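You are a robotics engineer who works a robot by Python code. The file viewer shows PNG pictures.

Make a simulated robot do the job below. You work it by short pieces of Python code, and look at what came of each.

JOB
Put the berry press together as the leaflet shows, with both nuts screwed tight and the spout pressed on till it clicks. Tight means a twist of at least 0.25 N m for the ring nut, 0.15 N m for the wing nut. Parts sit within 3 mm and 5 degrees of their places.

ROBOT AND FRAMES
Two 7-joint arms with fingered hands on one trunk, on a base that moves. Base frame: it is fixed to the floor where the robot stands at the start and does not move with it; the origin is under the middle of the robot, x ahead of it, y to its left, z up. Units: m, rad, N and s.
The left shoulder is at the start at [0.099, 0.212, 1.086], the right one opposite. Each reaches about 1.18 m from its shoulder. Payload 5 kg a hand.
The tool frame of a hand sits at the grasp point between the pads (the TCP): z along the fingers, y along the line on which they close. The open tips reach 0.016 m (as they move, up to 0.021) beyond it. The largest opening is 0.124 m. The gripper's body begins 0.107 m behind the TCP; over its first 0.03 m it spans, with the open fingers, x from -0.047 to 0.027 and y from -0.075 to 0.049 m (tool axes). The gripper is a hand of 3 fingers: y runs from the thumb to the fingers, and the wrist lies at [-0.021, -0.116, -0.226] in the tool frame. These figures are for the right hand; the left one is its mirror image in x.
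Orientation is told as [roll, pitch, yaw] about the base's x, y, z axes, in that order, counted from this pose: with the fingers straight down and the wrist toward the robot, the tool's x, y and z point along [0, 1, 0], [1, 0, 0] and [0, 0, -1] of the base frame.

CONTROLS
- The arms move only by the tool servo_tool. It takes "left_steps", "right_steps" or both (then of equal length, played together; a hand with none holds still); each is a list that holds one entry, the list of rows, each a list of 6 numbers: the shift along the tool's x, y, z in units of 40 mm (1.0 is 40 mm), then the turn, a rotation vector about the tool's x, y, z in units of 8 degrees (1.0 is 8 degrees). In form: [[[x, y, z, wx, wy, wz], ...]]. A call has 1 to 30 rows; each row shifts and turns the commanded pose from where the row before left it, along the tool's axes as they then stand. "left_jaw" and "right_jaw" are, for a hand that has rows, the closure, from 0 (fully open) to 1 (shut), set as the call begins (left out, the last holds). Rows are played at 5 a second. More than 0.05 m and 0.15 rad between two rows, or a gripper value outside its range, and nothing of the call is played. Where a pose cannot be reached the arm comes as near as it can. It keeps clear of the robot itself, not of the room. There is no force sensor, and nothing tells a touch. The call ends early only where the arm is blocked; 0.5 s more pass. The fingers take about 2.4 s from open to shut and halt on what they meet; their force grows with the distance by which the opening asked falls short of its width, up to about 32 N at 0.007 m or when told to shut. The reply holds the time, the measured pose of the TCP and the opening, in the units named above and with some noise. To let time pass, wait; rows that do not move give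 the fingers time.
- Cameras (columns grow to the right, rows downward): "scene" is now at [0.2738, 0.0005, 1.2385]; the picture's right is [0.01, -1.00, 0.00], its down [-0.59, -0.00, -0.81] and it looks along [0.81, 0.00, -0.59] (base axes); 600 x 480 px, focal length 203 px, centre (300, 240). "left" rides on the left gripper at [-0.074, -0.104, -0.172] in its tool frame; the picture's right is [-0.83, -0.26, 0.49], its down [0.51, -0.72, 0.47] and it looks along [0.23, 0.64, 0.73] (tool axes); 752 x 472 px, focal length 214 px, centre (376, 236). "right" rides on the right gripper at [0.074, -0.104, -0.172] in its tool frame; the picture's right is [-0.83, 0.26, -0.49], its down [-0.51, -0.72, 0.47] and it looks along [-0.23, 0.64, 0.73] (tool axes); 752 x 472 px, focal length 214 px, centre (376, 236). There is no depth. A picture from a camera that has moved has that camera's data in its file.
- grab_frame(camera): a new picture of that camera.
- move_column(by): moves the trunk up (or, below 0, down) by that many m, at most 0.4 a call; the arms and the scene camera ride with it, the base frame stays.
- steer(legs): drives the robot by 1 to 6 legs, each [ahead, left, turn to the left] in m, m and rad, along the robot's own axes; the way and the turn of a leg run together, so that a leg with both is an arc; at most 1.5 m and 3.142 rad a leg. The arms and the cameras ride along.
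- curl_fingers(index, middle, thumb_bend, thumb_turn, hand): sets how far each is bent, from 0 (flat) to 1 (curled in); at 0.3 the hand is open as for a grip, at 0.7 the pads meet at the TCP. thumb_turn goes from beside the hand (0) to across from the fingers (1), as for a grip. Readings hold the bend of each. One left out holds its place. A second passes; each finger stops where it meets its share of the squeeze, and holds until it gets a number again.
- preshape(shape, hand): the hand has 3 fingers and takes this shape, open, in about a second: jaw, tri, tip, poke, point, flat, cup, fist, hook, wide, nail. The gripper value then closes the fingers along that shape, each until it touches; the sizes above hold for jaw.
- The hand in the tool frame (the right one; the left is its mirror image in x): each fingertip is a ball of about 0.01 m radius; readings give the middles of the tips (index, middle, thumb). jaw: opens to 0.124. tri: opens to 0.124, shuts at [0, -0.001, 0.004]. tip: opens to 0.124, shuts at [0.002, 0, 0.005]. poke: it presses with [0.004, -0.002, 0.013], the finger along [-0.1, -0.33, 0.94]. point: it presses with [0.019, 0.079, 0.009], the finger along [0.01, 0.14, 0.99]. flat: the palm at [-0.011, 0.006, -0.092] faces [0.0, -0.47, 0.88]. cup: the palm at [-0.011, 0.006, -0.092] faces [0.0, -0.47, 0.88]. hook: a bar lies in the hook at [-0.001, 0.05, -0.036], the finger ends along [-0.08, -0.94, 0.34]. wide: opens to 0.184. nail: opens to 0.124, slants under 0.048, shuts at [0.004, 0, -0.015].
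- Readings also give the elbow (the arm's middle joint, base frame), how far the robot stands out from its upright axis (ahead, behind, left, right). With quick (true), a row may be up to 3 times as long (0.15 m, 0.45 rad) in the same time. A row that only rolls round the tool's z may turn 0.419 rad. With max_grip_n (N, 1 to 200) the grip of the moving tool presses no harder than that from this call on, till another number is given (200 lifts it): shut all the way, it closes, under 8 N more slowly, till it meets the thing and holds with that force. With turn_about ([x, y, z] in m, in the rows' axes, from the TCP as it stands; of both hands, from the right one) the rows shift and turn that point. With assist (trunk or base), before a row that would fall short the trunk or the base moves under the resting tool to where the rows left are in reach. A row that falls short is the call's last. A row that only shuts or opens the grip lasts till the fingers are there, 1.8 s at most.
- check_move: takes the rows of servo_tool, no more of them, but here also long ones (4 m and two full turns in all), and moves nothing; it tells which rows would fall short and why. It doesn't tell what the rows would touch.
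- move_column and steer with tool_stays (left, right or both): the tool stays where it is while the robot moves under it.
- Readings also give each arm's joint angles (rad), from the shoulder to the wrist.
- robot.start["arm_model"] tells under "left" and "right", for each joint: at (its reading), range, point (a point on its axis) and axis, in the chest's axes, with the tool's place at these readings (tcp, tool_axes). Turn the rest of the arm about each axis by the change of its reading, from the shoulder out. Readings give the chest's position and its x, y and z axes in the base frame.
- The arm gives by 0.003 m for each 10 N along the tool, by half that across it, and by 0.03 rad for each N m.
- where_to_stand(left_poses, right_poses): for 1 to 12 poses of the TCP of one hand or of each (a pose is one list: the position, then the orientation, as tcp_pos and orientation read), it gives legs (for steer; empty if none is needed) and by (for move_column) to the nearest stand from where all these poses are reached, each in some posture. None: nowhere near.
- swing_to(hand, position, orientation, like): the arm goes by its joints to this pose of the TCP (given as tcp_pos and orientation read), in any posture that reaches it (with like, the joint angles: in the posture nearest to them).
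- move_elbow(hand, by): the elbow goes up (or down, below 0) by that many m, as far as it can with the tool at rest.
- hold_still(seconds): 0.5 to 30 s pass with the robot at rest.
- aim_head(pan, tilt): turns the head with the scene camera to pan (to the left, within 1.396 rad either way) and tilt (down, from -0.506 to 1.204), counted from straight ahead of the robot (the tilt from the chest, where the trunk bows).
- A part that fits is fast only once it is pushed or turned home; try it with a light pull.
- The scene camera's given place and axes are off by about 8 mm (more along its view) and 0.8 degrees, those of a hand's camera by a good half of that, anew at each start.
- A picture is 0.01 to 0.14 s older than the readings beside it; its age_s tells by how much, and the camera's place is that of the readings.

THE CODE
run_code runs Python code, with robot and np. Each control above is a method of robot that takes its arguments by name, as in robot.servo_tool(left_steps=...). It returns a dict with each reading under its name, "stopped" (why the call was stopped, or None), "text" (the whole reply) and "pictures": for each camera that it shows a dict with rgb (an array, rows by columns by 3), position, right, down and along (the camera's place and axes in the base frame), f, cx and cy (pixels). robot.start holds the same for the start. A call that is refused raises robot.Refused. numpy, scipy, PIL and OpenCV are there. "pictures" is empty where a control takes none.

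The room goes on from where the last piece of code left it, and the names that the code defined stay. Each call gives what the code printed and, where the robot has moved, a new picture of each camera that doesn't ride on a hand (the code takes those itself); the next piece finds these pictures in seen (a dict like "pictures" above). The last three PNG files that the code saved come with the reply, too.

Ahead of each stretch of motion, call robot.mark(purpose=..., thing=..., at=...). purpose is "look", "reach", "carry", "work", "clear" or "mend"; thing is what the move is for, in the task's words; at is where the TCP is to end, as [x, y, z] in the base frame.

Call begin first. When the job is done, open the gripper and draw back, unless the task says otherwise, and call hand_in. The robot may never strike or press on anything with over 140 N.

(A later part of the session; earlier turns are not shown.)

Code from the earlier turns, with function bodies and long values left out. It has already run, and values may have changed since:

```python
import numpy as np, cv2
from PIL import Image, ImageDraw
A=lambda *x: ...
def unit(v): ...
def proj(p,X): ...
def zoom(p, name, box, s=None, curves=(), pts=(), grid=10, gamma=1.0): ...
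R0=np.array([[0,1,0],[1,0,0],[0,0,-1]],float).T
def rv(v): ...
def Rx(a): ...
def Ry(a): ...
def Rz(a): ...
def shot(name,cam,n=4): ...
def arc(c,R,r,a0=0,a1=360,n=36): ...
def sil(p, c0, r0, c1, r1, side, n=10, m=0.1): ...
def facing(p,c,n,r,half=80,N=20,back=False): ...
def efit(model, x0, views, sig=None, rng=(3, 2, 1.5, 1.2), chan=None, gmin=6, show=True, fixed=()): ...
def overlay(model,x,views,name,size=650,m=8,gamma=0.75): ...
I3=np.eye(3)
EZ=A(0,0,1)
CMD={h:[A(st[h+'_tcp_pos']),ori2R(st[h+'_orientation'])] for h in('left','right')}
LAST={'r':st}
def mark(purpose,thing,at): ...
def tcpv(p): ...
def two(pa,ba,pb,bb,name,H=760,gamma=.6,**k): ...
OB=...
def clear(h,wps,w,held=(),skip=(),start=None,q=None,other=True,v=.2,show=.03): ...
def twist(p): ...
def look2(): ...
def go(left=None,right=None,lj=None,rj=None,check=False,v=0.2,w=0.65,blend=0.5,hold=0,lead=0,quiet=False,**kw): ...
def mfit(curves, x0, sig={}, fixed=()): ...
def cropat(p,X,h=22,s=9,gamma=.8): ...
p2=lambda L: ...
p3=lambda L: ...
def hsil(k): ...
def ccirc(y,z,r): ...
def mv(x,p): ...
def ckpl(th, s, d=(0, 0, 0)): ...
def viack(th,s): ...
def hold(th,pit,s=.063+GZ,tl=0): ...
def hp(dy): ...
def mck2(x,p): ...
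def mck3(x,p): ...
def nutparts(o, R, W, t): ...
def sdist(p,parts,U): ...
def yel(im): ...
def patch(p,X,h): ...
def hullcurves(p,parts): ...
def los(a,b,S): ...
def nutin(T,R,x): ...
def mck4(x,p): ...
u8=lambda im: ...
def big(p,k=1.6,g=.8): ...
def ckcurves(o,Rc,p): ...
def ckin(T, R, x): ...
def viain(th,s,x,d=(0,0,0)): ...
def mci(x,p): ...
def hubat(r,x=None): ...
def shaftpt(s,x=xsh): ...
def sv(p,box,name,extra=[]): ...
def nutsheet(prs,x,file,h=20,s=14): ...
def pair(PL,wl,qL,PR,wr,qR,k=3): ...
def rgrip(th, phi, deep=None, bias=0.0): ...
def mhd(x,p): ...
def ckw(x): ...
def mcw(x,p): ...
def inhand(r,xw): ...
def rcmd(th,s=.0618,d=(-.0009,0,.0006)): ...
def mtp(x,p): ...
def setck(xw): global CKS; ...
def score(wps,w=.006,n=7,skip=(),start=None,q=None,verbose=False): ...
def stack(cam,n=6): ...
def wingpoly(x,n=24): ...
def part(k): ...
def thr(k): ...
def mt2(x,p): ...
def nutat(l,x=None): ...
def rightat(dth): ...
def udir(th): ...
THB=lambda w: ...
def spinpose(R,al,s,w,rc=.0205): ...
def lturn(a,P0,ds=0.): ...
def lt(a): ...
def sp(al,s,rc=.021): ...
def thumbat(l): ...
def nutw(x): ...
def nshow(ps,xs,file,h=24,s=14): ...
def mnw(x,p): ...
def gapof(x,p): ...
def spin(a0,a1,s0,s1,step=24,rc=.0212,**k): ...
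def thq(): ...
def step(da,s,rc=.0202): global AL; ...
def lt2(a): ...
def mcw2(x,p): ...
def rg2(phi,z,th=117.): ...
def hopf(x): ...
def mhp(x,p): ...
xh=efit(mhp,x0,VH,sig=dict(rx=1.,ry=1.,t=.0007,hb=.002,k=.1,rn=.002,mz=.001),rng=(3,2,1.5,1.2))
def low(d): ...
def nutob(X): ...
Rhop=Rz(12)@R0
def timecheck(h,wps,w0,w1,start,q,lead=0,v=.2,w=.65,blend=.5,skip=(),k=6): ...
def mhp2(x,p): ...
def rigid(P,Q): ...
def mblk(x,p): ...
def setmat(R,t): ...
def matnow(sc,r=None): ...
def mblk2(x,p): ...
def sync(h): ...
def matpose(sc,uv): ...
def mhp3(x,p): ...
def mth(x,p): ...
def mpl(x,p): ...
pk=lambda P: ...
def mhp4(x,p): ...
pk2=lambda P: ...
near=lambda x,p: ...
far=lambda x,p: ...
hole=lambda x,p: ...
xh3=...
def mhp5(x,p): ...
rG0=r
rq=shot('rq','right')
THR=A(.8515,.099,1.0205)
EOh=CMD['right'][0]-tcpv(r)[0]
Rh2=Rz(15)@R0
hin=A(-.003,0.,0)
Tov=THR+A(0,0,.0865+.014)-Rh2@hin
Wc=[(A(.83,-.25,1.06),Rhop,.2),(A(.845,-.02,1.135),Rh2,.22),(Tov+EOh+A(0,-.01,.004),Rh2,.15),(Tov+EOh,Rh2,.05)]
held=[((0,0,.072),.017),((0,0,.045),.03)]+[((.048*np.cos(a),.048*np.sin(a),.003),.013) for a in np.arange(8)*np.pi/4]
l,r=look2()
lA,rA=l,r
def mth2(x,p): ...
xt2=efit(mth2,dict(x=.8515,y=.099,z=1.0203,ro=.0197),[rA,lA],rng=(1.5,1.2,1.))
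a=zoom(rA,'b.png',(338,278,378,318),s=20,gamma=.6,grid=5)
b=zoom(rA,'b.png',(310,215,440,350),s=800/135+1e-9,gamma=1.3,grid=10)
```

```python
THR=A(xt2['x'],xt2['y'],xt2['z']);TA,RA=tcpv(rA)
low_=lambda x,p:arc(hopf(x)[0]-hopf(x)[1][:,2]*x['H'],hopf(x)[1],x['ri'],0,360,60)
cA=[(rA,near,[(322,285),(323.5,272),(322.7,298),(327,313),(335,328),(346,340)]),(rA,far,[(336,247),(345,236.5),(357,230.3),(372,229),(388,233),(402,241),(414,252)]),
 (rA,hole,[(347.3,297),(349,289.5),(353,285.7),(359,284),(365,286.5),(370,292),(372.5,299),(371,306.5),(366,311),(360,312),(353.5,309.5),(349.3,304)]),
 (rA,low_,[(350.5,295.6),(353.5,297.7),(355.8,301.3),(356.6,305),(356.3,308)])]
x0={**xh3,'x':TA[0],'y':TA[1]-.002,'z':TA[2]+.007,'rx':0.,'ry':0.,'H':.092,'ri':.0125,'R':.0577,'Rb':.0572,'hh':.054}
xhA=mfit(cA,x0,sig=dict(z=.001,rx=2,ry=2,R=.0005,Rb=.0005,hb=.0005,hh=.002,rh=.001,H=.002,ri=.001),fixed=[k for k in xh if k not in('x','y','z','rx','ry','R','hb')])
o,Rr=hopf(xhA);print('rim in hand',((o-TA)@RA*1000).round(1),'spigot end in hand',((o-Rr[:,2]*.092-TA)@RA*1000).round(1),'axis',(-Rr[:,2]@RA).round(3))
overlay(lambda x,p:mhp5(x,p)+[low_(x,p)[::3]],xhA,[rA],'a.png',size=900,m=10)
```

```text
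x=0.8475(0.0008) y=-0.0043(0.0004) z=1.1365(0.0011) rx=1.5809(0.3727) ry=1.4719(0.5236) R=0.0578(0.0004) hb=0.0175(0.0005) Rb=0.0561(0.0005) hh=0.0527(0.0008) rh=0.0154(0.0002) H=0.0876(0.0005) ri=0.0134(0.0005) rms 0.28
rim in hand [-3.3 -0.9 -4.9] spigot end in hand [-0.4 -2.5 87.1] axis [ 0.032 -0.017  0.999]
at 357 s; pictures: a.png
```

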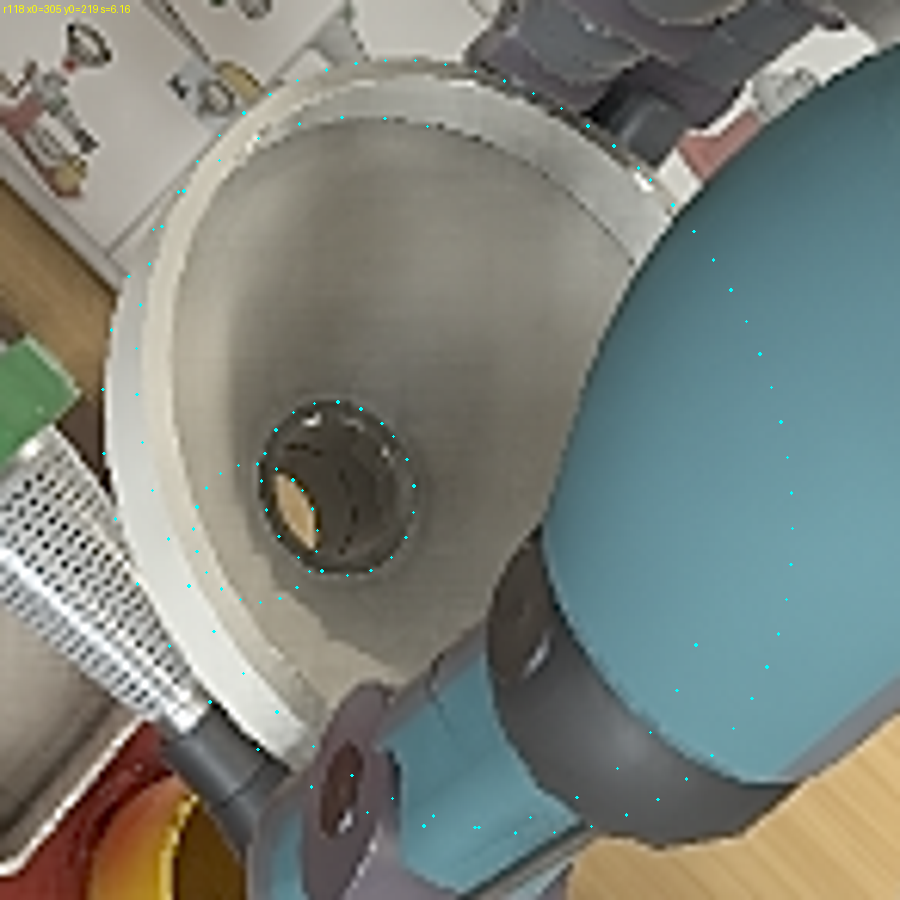

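```python
def mst(x,p):
    c=A(x['x'],x['y'],x['z'])
    if p['cam']=='scene': return []
    return [(arc(c,I3,x['ri'],0,360,24),None),(facing(p,c,EZ,x['ro'],80,12,back=True),None),(facing(p,A(x['x'],x['y'],.8358),EZ,x['ro'],60,10),None)]
xst=efit(mst,dict(x=.8316,y=-.3329,z=.853,ri=.0165,ro=.0232),[rA],sig=dict(z=.001,ri=.001,ro=.0007),rng=(2,1.5,1.2))
overlay(mst,xst,[rA],'b.png',size=500)
pk3=lambda P:[(290+u/5.14,205+v/5.14) for u,v in P]
def mhe(x,p):
    o,R=hopf(x);n=R[:,2]
    return [(facing(p,o-n*x['hb'],n,x['Rb'],55,16),None),(facing(p,o,n,x['R'],115,40,back=True)[FI],None),(arc(o-n*x['hh'],R,x['rh']+.0004,0,360,24),None)]
out={}
for p in(rG0,rq,rA):
    T,R=tcpv(p if 'e' in p else rG0);x0={**xhA,'x':T[0],'y':T[1]-.003,'z':T[2]+.006}
    FI=slice(0,40);uv=proj(p,mhe(x0,p)[1][0]);FI=[i for i,u in enumerate(uv) if u[1]<250 and u[0]<385]
    if p is rq: continue
    x=efit(mhe,x0,[p],sig=dict(z=.001,rx=3,ry=3),fixed=[k for k in xhA if k not in('x','y','z','rx','ry')],rng=(2.5,1.5,1.2,1.))
    o,Rr=hopf(x);out[p['name']]=o-Rr[:,2]*.085;print(p['name'],'rim',((o-T)@R*1000).round(1),'spigot',((o-Rr[:,2]*.085-T)@R*1000).round(1),'world',(o-Rr[:,2]*.085).round(4))
    overlay(mhe,x,[p],'a.png' if p is rA else 'c.png',size=600)
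```

```text
x=0.8301(0.0002) y=-0.3307(0.0004) z=0.8535(0.0006) ri=0.0161(0.0001) ro=0.0239(0.0002) | n 48 med 0.09
x=0.8283(0.0002) y=-0.3333(0.0002) z=0.9278(0.0005) rx=1.2044(0.2955) ry=0.9714(0.2209) | n 47 med 0.19
r116 rim [-2.8 -2.2 -5.3] spigot [-1.  -3.3 79.7] world [ 0.8269 -0.3315  0.8428]
x=0.8485(0.0003) y=-0.0041(0.0002) z=1.1356(0.0007) rx=1.4224(0.3103) ry=2.2191(0.1901) | n 45 med 0.15
r118 rim [-3.3  0.2 -4. ] spigot [-0.6 -2.4 80.9] world [ 0.8452 -0.002   1.0507]
at 357 s; pictures: b.png, c.png, a.png
```

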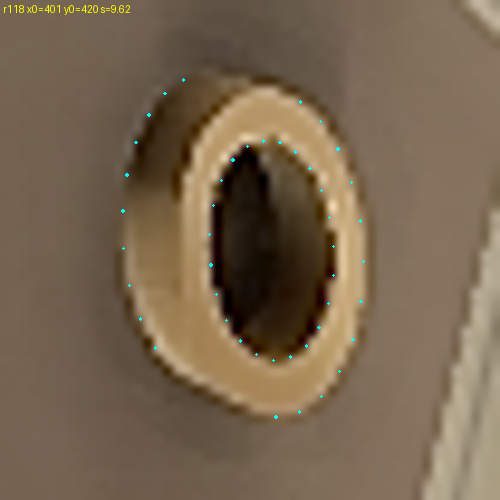

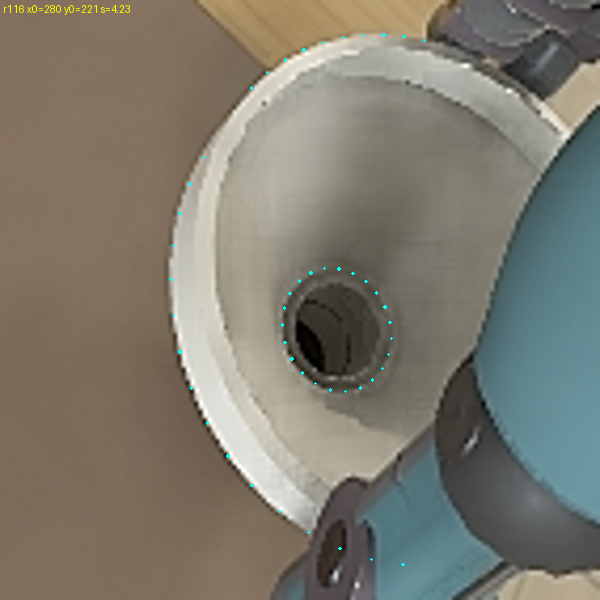

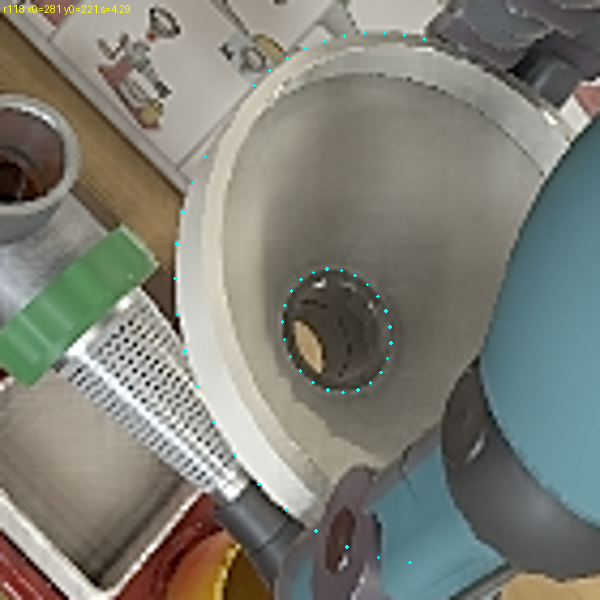

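```python
EOh=CMD['right'][0]-TA;spg=A(-.002,-.0003,.087)
Rh3=rv(A(-.004,-.006,0))@Rh2
Tov=THR+A(0,0,.007)-Rh3@spg
mark('carry','hopper',Tov-A(0,0,.024))
go(right=[(Tov+EOh+A(0,-.012,.012),Rh3,.14),(Tov+EOh,Rh3,.05)],blend=.4)
l,r=look2();print(tcpv(r)[0],Tov,twist(r));lB,rB=l,r
sc=shot('s119','scene')
a=zoom(l,'a.png',(205,0,305,90),s=9,gamma=.9,grid=10,curves=[arc(THR,I3,.0199)]);b=cropat(sc,THR+A(0,0,.02),h=22.5,s=18)
Image.fromarray(np.hstack([a,b])).save('a.png')
zoom(r,'b.png',(310,215,440,350),s=6,gamma=.8,grid=10,curves=[arc(THR,I3,.0199),arc(THR,I3,.016)])
```

```text
right tcp [0.8518 0.0991 1.1166] err mm [-0.9 -2.1 -1.3] deg [ 0.38  0.03 -0.36] w 0.1127 elbow [ 0.52 -0.33  1.28] q [ 2.64  0.31 -1.67  1.42 -1.67  1.24 -2.23] t 358.9
[0.8522 0.1003 1.1156] [0.8502 0.1004 1.1146] (array([-0.4, -1.1, -2.4]), array([ 0.42,  0.09, -0.27]))
a.png box (205, 0, 305, 90) scale 9
b.png box (310, 215, 440, 350) scale 6
at 359 s; pictures: scene, a.png, b.png
```

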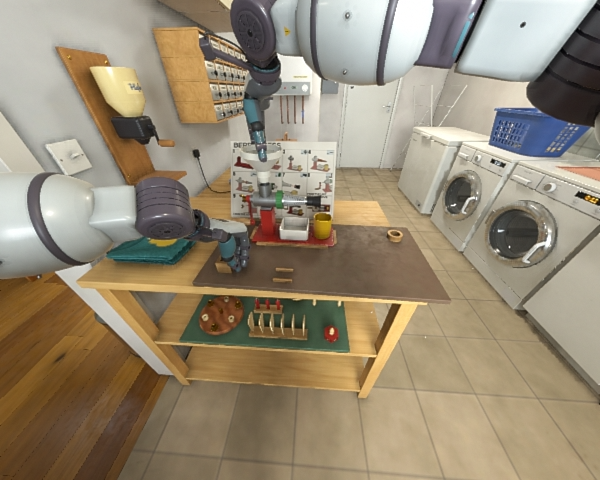

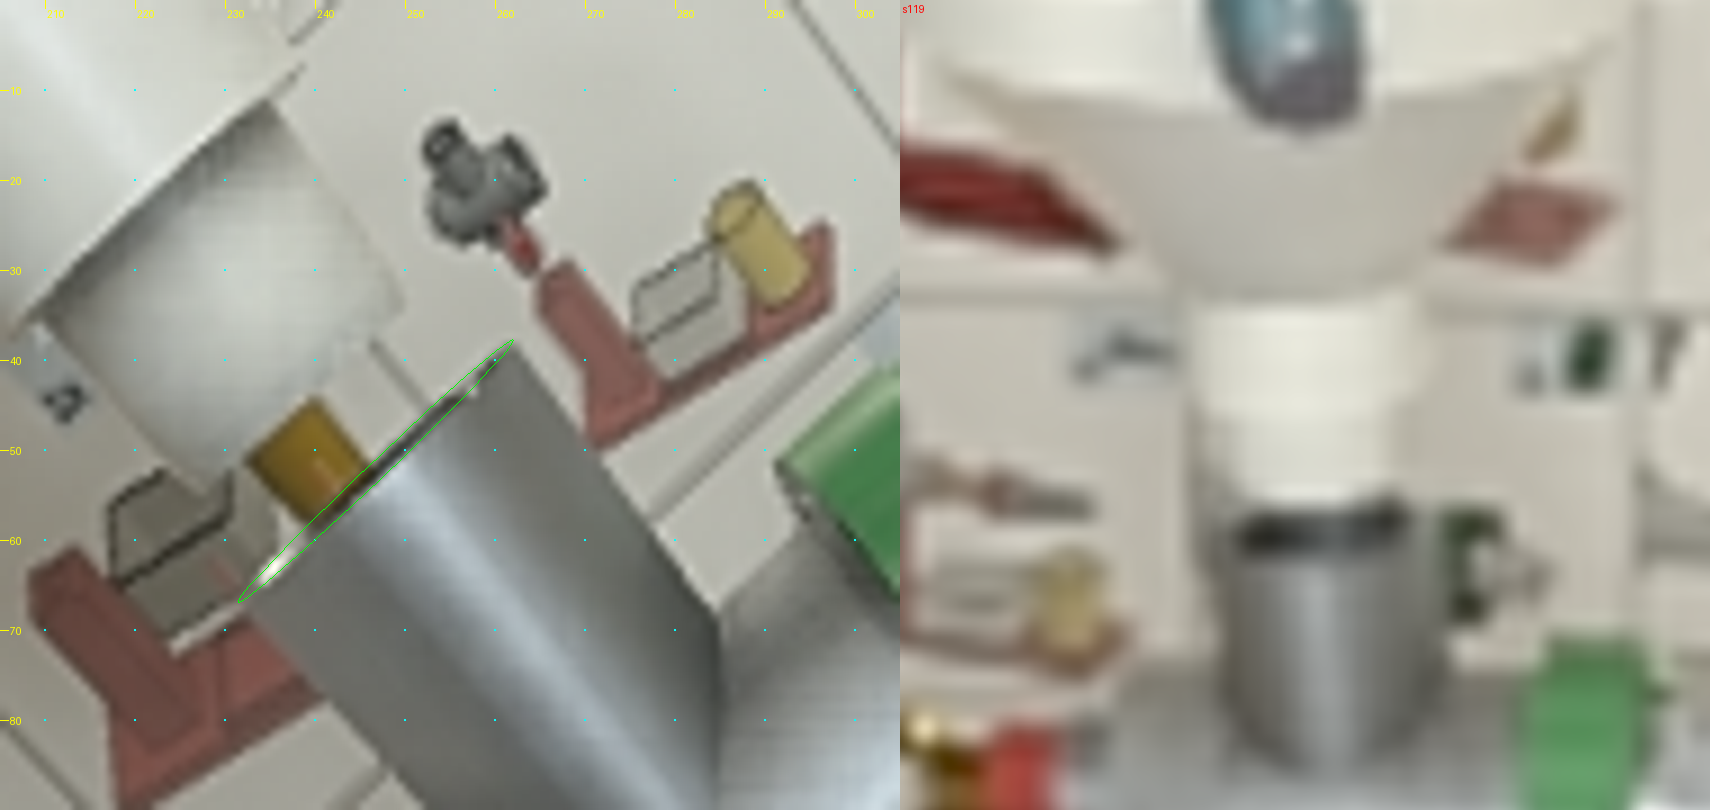

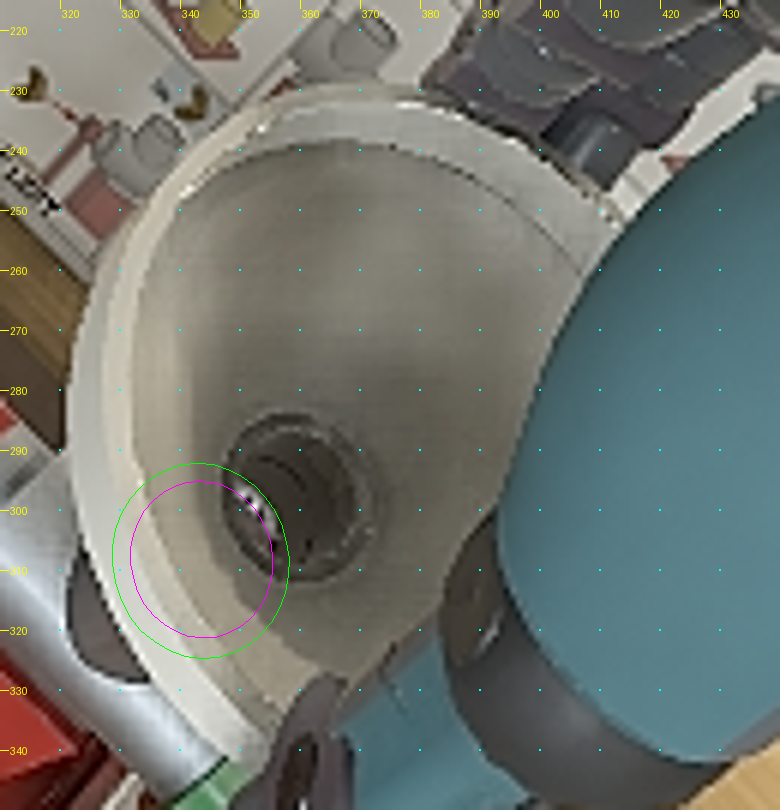

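```python
TB_,RB_=tcpv(rB)
def spf(x): return A(x['x'],x['y'],x['z']),(Rx(x['rx'])@Ry(x['ry']))[:,2]
def msg(x,p):
    c,n=spf(x)
    return [(sil(p,c+n*.002,x['r'],c+n*.015,x['r'],k,8),None) for k in(1,-1)]+[(facing(p,c,n,x['r'],50,10,back=True),None),(facing(p,c+n*x['L'],n,.0199,50,10),None)]
c=TB_+RB_@spg
x0=dict(x=c[0],y=c[1],z=c[2]+.002,r=.0152,L=.018,rx=0.,ry=0.)
cs=[(lB,lambda x,p,k=k:sil(p,spf(x)[0]-spf(x)[1]*.005,x['r'],spf(x)[0]+spf(x)[1]*.025,x['r'],k,4,0),P) for k,P in((1,[(211.5,37),(218.5,45.5),(226,54)]),(-1,[(236,12),(243,22),(249.5,31.5)]))]
if proj(lB,cs[0][1](x0,lB))[1,0]>proj(lB,cs[1][1](x0,lB))[1,0]: cs=[(lB,cs[0][1],cs[1][2]),(lB,cs[1][1],cs[0][2])]
cs+=[(lB,lambda x,p:arc(spf(x)[0],I3,x['r'],0,360,60),[(229,55),(240,43.7),(249,34.7)]),(lB,lambda x,p:facing(p,spf(x)[0]+spf(x)[1]*x['L'],spf(x)[1],.0199,90,30),[(210,33),(222,21.5),(234,11)])]
xs_=mfit(cs,x0,sig=dict(rx=3,ry=1),fixed=('x',))
xs_=efit(msg,xs_,[lB],sig=dict(rx=3,ry=1),fixed=('x',),rng=(1.5,1.2),gmin=3)
xt3=efit(mth2,xt2,[lB],fixed=('x','ro'),rng=(1.5,1.2))
overlay(lambda x,p:msg(x,p)+mth2(xt3,p),xs_,[lB],'a.png',size=800)
print('offset',((spf(xs_)[0]-A(xt3['x'],xt3['y'],xt3['z']))*1000).round(1),'view',unit(THR-lB['position']).round(2),'in hand',((spf(xs_)[0]-TB_)@RB_*1000).round(1))
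```

```text
y=0.0986(0.0001) z=1.0274(0.0001) r=0.0151(0.0001) L=0.0160(0.0003) rx=1.2922(0.4645) ry=-0.1954(0.9102) rms 0.18
y=0.0987(0.0001) z=1.0275(0.0002) r=0.0153(0.0001) L=0.0160(0.0004) rx=1.0389(0.2734) ry=0.1117(0.7782) | n 37 med 0.07
y=0.0982(0.0001) z=1.0208(0.0001) | n 25 med 0.17
offset [1.9 0.6 6.7] view [ 1.   -0.09 -0.03] in hand [-1.8 -0.3 88.1]
at 359 s; pictures: a.png
```

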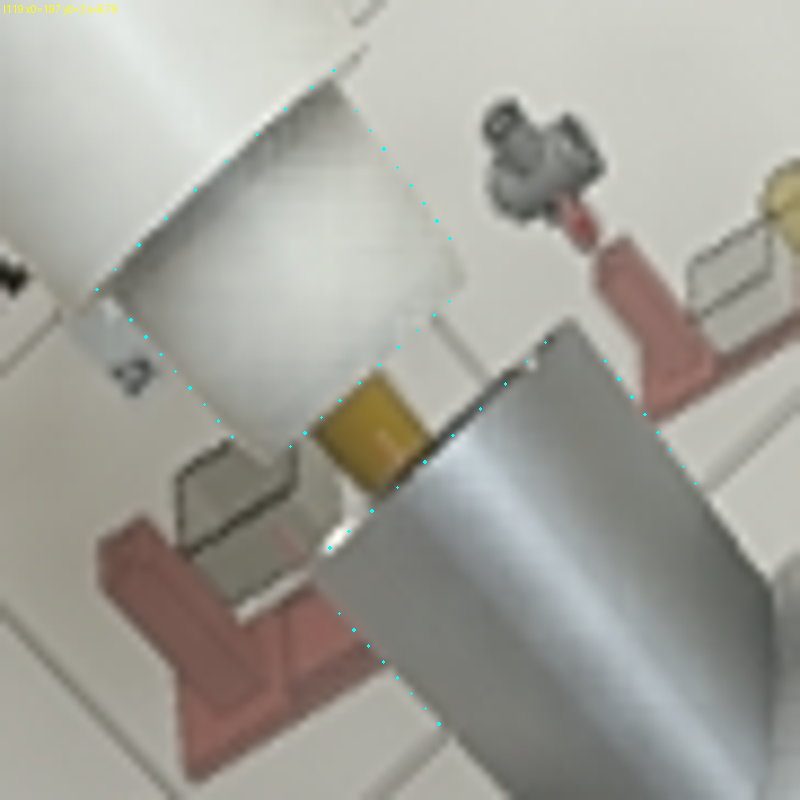

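```python
import inspect
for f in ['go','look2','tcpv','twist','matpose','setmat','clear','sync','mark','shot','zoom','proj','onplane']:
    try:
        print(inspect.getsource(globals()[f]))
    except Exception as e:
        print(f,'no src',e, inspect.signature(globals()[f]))
print(CMD)
print({k:v for k,v in LAST['r'].items() if k not in('pictures','text')})
```

```text
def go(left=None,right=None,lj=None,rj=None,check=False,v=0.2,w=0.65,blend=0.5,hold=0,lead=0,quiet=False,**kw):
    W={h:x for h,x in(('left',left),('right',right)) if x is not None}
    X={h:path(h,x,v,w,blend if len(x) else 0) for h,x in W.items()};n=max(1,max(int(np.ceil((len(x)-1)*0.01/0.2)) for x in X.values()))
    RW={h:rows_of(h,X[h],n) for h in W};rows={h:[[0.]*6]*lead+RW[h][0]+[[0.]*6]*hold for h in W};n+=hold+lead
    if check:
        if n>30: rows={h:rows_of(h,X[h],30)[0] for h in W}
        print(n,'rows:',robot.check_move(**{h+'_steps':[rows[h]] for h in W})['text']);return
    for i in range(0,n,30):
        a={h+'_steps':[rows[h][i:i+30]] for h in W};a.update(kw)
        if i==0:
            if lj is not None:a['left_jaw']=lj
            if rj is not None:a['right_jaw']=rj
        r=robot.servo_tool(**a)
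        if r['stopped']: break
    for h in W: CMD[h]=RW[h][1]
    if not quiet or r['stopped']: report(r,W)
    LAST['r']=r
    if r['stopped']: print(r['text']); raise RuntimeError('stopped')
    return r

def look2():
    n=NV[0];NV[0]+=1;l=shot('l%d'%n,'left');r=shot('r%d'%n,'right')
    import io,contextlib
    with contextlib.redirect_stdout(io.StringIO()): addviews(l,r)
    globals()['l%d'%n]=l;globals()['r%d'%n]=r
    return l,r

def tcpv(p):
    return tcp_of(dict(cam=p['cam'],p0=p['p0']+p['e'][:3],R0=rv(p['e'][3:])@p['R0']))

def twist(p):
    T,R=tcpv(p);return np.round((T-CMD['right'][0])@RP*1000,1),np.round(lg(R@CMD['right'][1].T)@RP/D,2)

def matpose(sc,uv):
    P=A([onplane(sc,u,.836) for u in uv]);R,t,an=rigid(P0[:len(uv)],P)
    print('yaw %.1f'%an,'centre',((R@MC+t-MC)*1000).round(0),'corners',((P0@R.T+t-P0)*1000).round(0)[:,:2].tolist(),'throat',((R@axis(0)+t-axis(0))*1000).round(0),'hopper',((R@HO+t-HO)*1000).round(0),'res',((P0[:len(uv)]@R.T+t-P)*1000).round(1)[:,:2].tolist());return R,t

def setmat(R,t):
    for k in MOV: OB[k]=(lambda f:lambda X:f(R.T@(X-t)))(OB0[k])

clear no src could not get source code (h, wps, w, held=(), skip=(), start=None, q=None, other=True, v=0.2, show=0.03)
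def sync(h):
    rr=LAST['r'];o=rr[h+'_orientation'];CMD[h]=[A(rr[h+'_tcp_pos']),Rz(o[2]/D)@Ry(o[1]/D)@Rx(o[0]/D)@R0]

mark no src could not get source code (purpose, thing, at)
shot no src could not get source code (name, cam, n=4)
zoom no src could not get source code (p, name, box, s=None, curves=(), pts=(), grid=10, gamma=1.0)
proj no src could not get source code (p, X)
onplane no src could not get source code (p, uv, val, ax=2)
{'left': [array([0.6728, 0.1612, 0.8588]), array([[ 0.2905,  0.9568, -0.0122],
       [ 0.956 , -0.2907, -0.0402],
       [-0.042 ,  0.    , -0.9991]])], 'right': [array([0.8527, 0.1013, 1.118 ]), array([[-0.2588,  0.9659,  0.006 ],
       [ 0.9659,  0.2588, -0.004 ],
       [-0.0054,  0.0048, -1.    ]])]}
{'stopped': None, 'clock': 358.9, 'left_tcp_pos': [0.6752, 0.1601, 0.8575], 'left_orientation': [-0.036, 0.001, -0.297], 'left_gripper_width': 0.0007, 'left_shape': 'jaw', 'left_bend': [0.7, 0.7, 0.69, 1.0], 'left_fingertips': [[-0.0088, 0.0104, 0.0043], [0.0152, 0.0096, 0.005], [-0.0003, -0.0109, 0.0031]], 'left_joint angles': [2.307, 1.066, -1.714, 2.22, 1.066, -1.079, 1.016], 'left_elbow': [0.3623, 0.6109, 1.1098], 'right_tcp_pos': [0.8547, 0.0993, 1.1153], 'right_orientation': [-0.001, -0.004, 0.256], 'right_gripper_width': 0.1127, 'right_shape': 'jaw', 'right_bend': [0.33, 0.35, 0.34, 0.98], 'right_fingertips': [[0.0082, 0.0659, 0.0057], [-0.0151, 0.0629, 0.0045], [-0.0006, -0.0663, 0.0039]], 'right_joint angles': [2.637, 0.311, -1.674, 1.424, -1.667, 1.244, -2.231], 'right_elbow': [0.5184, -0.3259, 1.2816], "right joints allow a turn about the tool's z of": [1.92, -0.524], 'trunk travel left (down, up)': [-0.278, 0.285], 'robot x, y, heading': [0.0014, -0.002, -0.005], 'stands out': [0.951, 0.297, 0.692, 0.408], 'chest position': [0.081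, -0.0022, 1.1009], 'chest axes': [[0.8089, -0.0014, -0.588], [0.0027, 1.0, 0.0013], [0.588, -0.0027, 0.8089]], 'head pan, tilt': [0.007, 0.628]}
at 359 s; pictures: none, as the robot has not moved
```

```python
l,r=look2()
sc=shot('sc_h','scene')
from PIL import Image
Image.fromarray(l['rgb']).resize((1504,944),Image.LANCZOS).save('/tmp/l_now.png')
Image.fromarray(r['rgb']).resize((1504,944),Image.LANCZOS).save('/tmp/r_now.png')
Image.fromarray(sc['rgb']).resize((1500,1200),Image.LANCZOS).save('/tmp/s_now.png')
print(twist(r))
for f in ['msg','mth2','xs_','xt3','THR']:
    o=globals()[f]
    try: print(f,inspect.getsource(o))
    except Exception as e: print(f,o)
```

```text
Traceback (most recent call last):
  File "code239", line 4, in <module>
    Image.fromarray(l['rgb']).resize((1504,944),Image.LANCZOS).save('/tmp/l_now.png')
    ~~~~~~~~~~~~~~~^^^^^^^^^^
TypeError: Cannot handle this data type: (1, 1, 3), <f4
at 359 s; pictures: none, as the robot has not moved
```

```python
def sv(p,name,s=2):
    a=np.clip(p['rgb'],0,255).astype(np.uint8);Image.fromarray(a).resize((int(a.shape[1]*s),int(a.shape[0]*s)),Image.LANCZOS).save('/tmp/'+name+'.png')
print(l['rgb'].max())
sv(l,'l_now');sv(r,'r_now');sv(sc,'s_now',2.5)
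print(twist(r))
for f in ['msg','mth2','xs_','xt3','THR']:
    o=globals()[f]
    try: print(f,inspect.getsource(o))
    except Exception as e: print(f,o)
import os;print(os.getcwd())
```

```text
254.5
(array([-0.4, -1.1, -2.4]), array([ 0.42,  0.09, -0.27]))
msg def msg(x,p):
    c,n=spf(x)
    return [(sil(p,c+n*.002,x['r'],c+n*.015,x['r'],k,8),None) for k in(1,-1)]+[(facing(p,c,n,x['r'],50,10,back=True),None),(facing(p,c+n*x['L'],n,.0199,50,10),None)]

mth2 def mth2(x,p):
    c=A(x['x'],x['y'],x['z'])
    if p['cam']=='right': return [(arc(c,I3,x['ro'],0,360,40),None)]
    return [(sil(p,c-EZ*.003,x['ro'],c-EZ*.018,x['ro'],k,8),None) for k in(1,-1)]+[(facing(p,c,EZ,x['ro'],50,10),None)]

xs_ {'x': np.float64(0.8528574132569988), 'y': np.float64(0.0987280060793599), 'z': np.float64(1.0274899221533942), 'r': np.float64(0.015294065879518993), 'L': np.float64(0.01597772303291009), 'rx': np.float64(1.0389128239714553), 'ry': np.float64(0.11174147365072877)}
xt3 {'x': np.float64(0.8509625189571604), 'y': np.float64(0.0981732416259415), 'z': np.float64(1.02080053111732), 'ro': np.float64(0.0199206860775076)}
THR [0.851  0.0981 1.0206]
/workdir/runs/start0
at 359 s; pictures: l_now.png, r_now.png, s_now.png
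```

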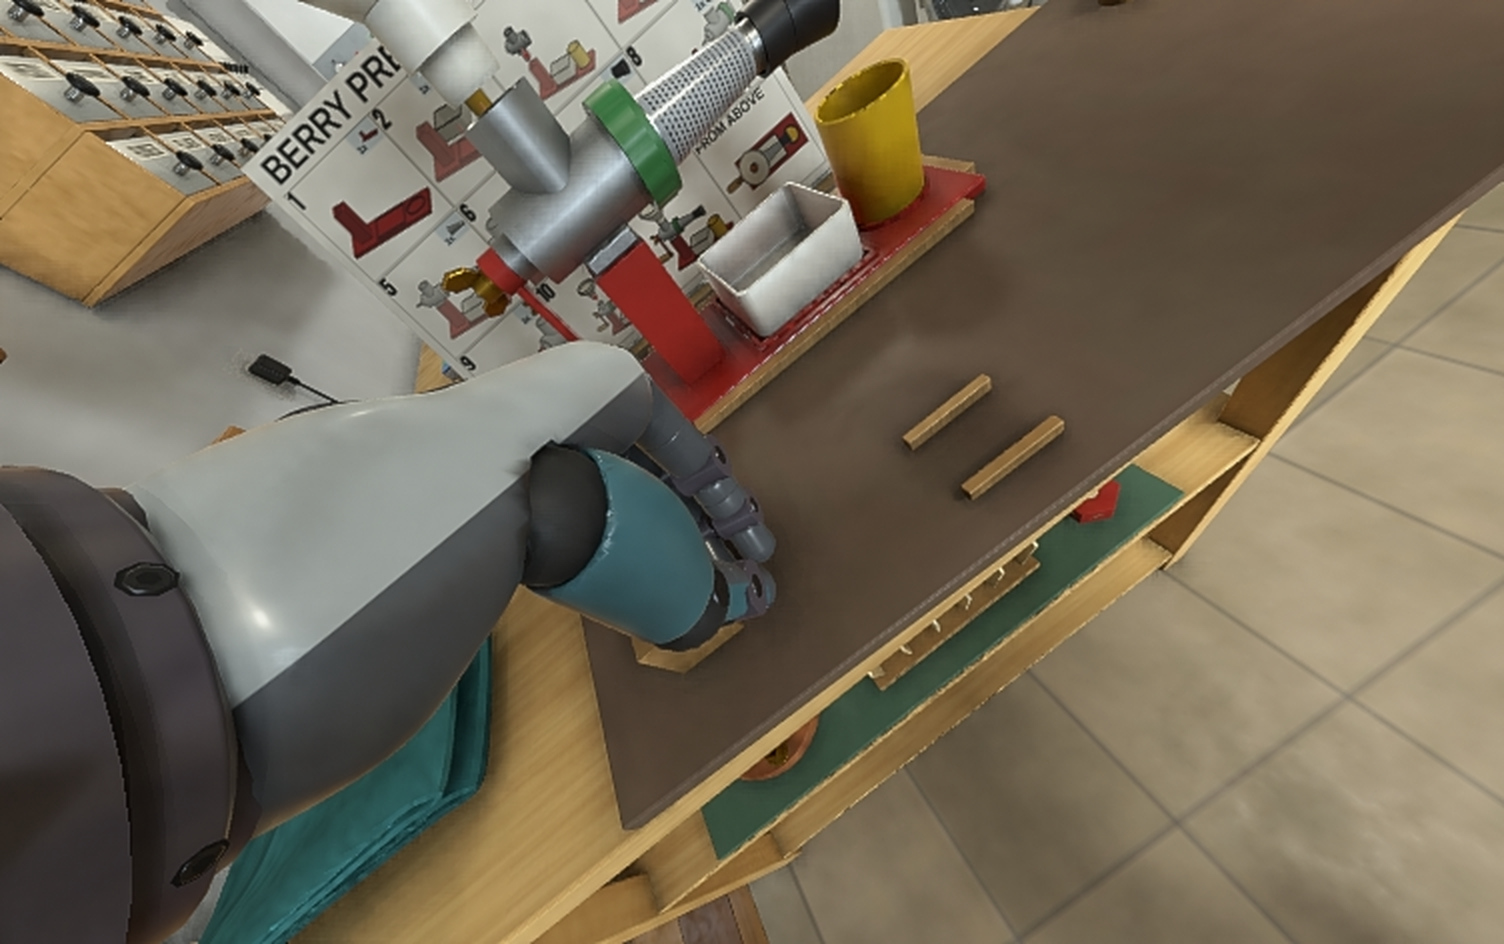

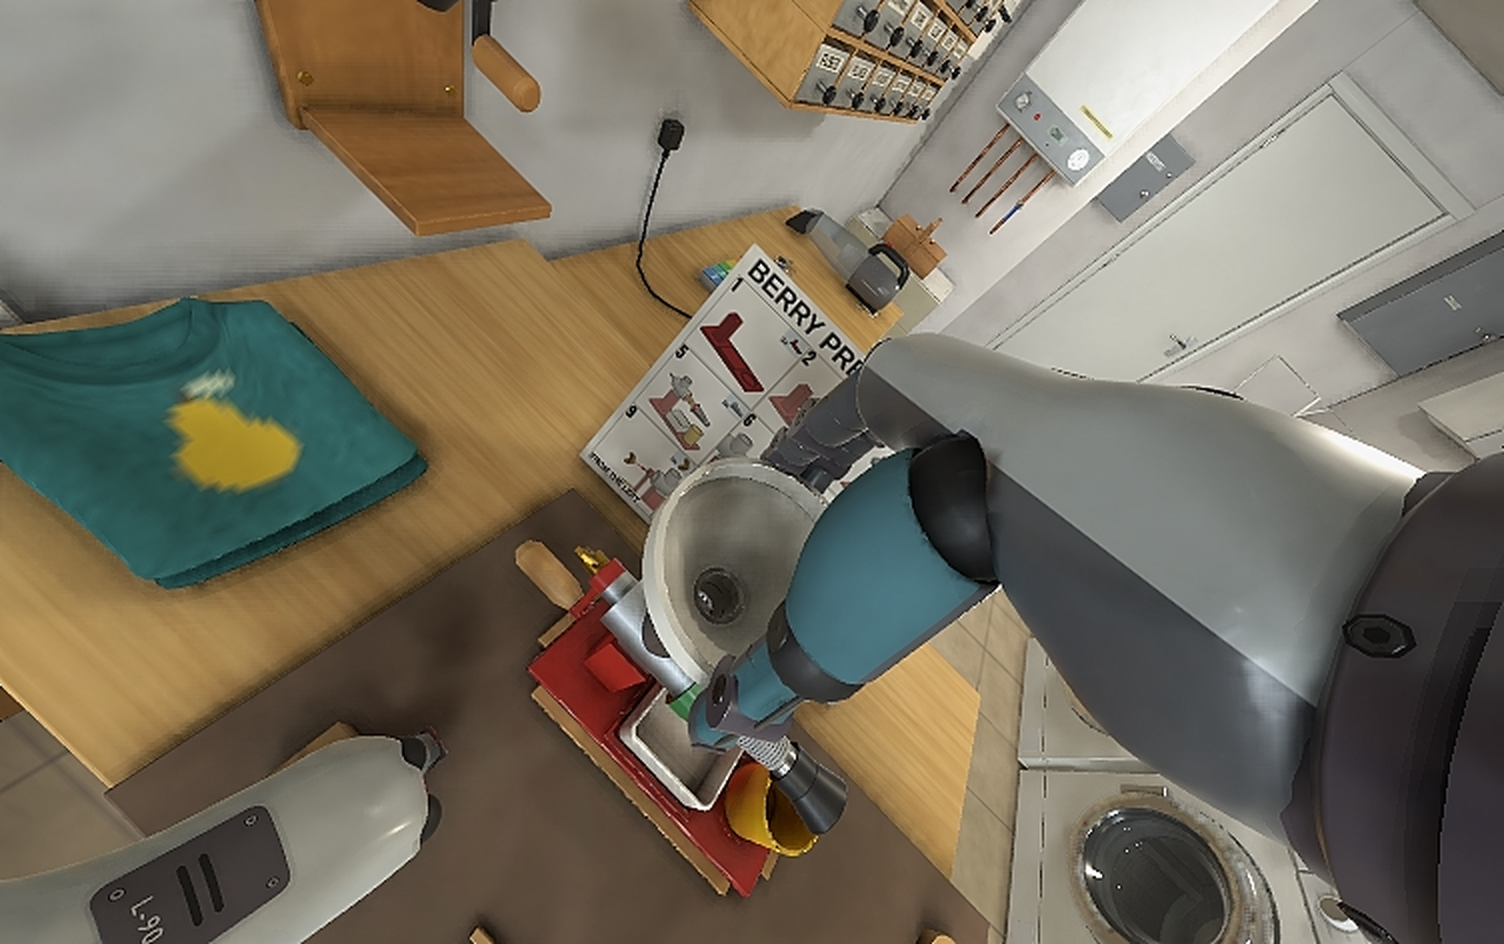

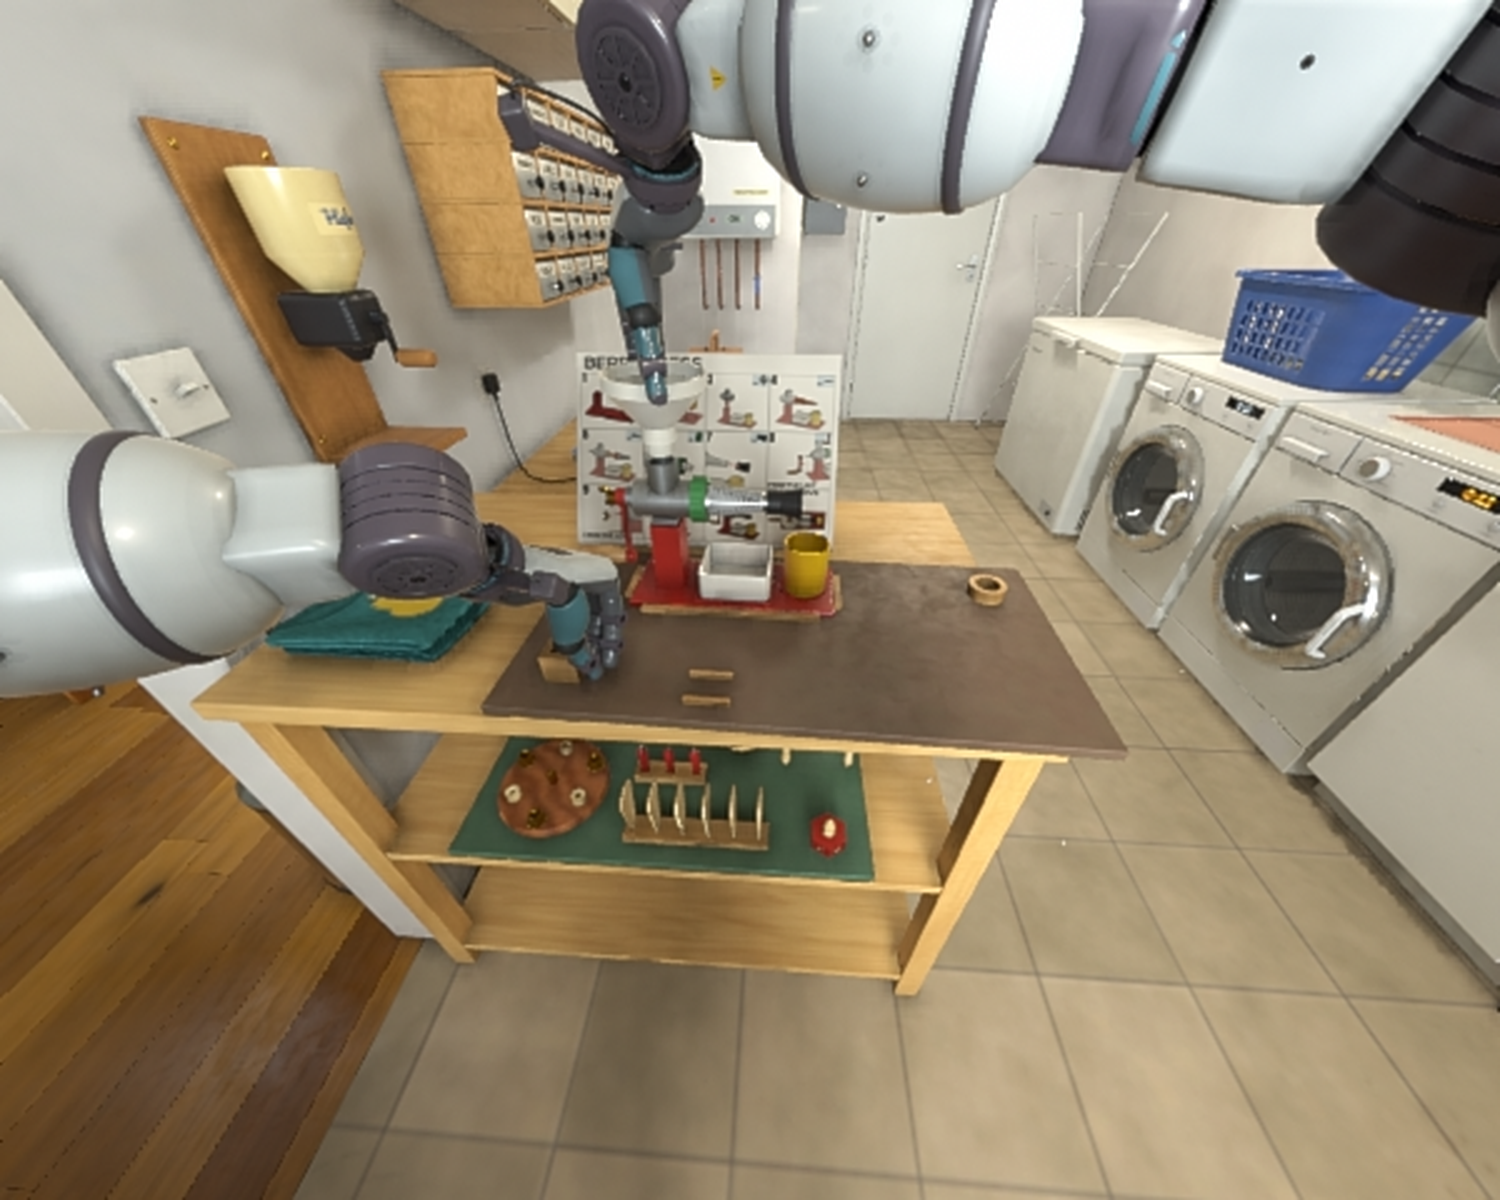

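```python
p0=CMD['right'][0].copy();Rr=CMD['right'][1].copy()
mark('carry','hopper',p0+A(-.0015,-.0005,-.023))
go(right=[(p0+A(-.0015,-.0005,-.004),Rr,.015,.3),(p0+A(-.0015,-.0005,-.014),Rr,.015,.3)])
l,r=look2()
print(twist(r))
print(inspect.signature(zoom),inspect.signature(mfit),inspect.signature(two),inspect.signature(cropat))
zoom(l,'zl',(190,0,300,100))
zoom(r,'zr',(310,220,430,380))
```

```text
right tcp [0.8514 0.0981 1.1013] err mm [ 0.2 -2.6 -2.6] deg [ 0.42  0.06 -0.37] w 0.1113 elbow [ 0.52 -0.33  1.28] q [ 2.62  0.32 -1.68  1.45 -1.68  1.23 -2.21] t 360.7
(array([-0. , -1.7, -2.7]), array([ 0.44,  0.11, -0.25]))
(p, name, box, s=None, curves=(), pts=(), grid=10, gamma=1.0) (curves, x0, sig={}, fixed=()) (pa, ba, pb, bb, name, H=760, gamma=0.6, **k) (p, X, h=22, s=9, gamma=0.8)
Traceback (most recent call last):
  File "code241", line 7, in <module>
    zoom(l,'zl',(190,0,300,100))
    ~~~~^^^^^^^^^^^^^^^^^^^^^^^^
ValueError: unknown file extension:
at 361 s; pictures: scene
```

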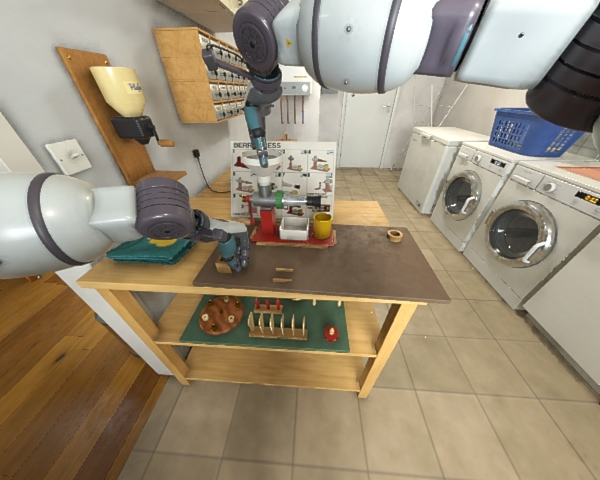

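```python
zoom(l,'zl.png',(190,0,300,100))
zoom(r,'zr.png',(310,220,430,380))
```

```text
zl.png box (190, 0, 300, 100) scale 12.0
zr.png box (310, 220, 430, 380) scale 7.5
at 361 s; pictures: zl.png, zr.png
```

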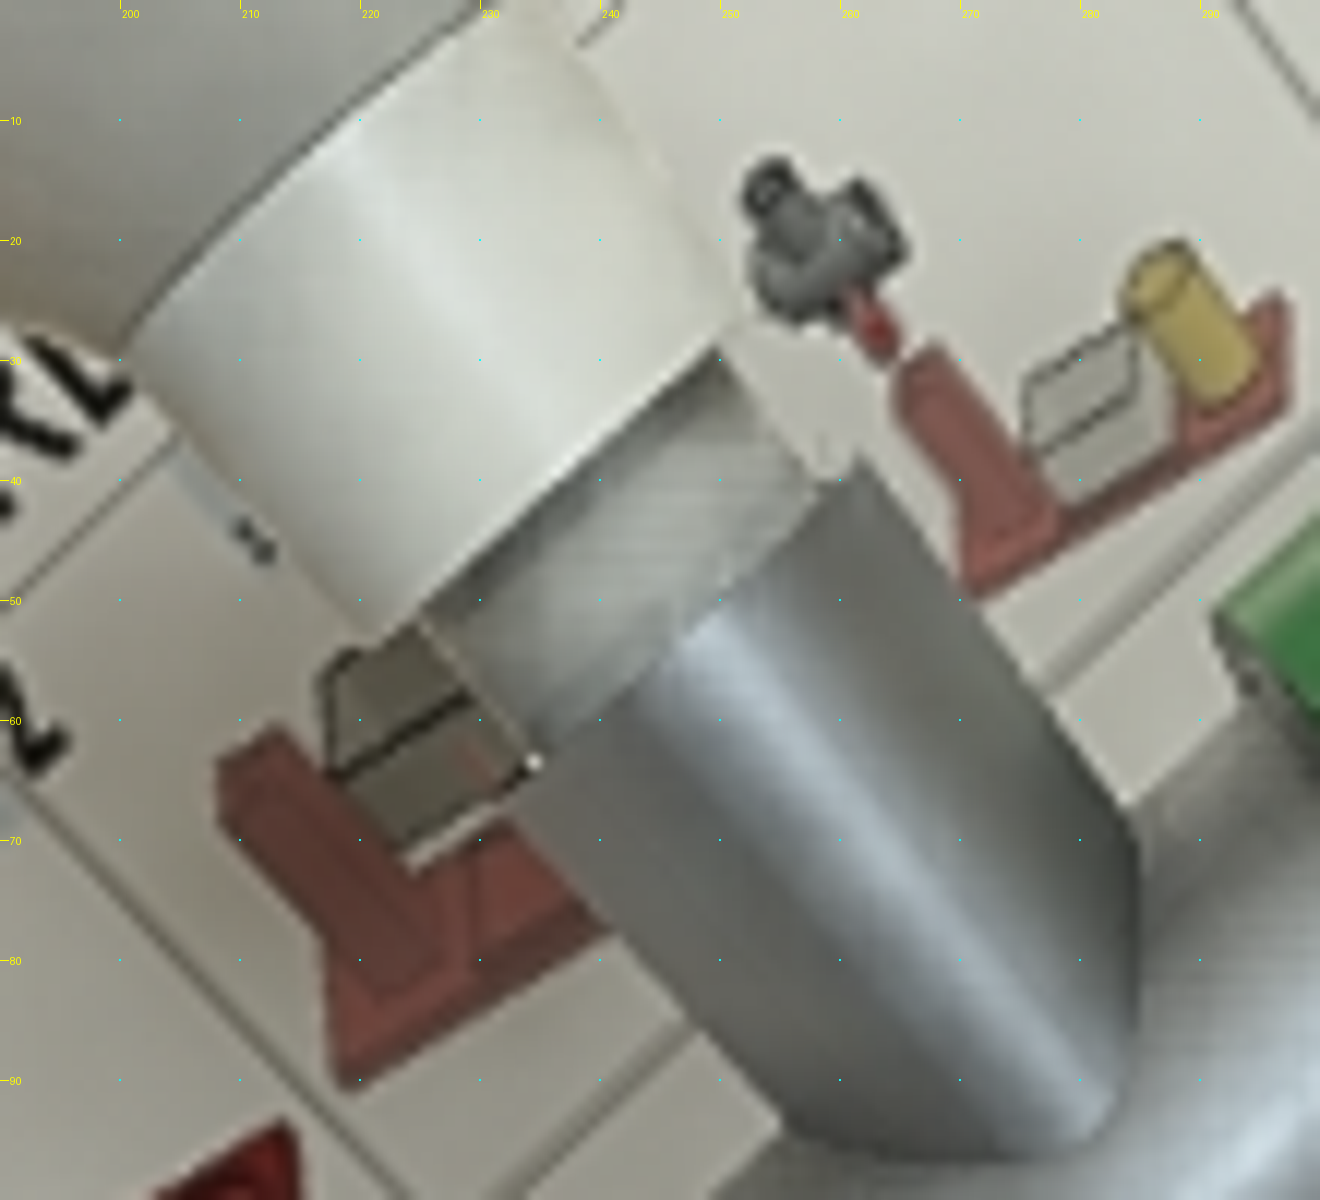

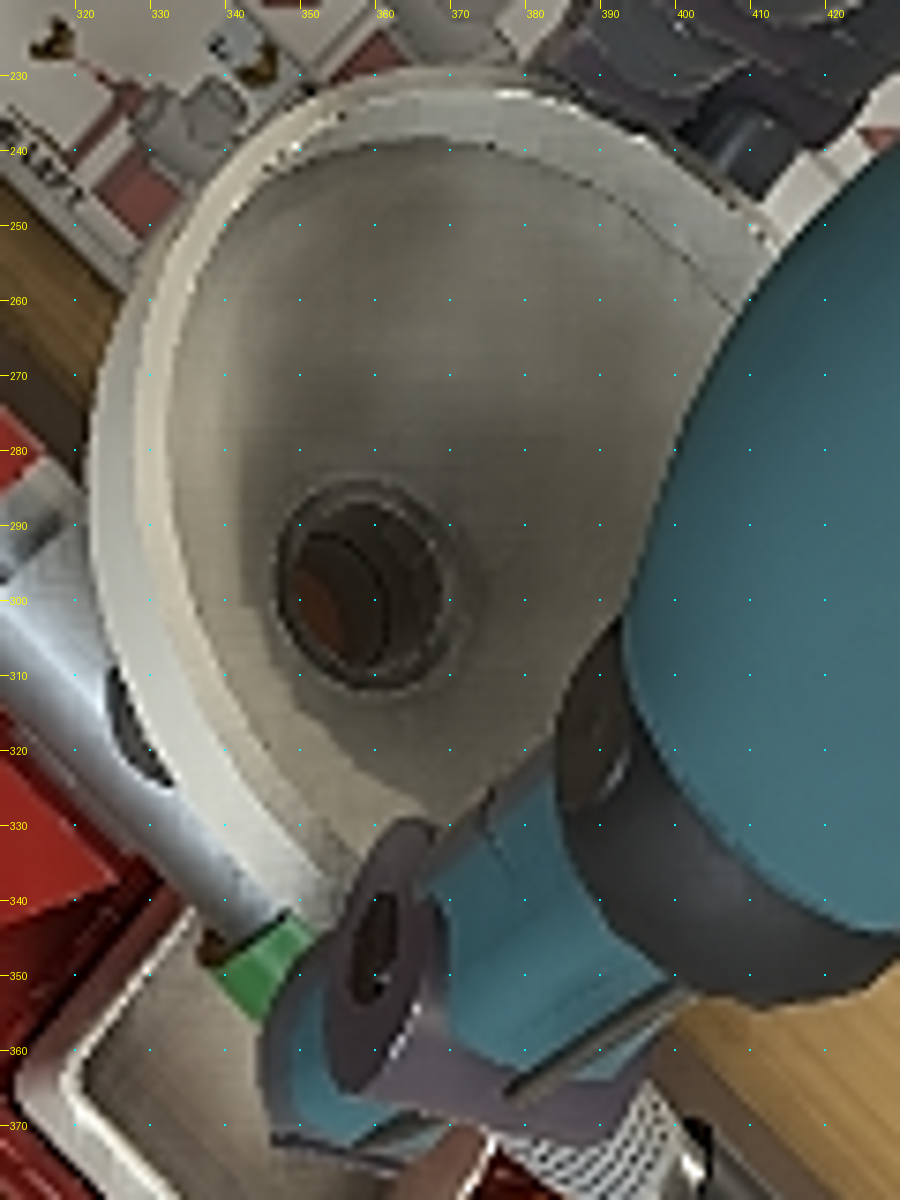

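```python
p1=CMD['right'][0].copy()
go(right=[(p1+A(0,0,-.0098),Rr,.015,.3)])
l,r=look2()
print(twist(r))
zoom(l,'zl.png',(190,0,300,100))
```

```text
right tcp [0.8497 0.0988 1.0921] err mm [-1.5 -2.  -2.1] deg [ 0.38  0.05 -0.32] w 0.1113 elbow [ 0.52 -0.33  1.28] q [ 2.63  0.32 -1.7   1.46 -1.68  1.22 -2.2 ] t 362.0
(array([-1. , -1.1, -2.2]), array([ 0.44,  0.06, -0.25]))
zl.png box (190, 0, 300, 100) scale 12.0
at 362 s; pictures: scene, zl.png
```

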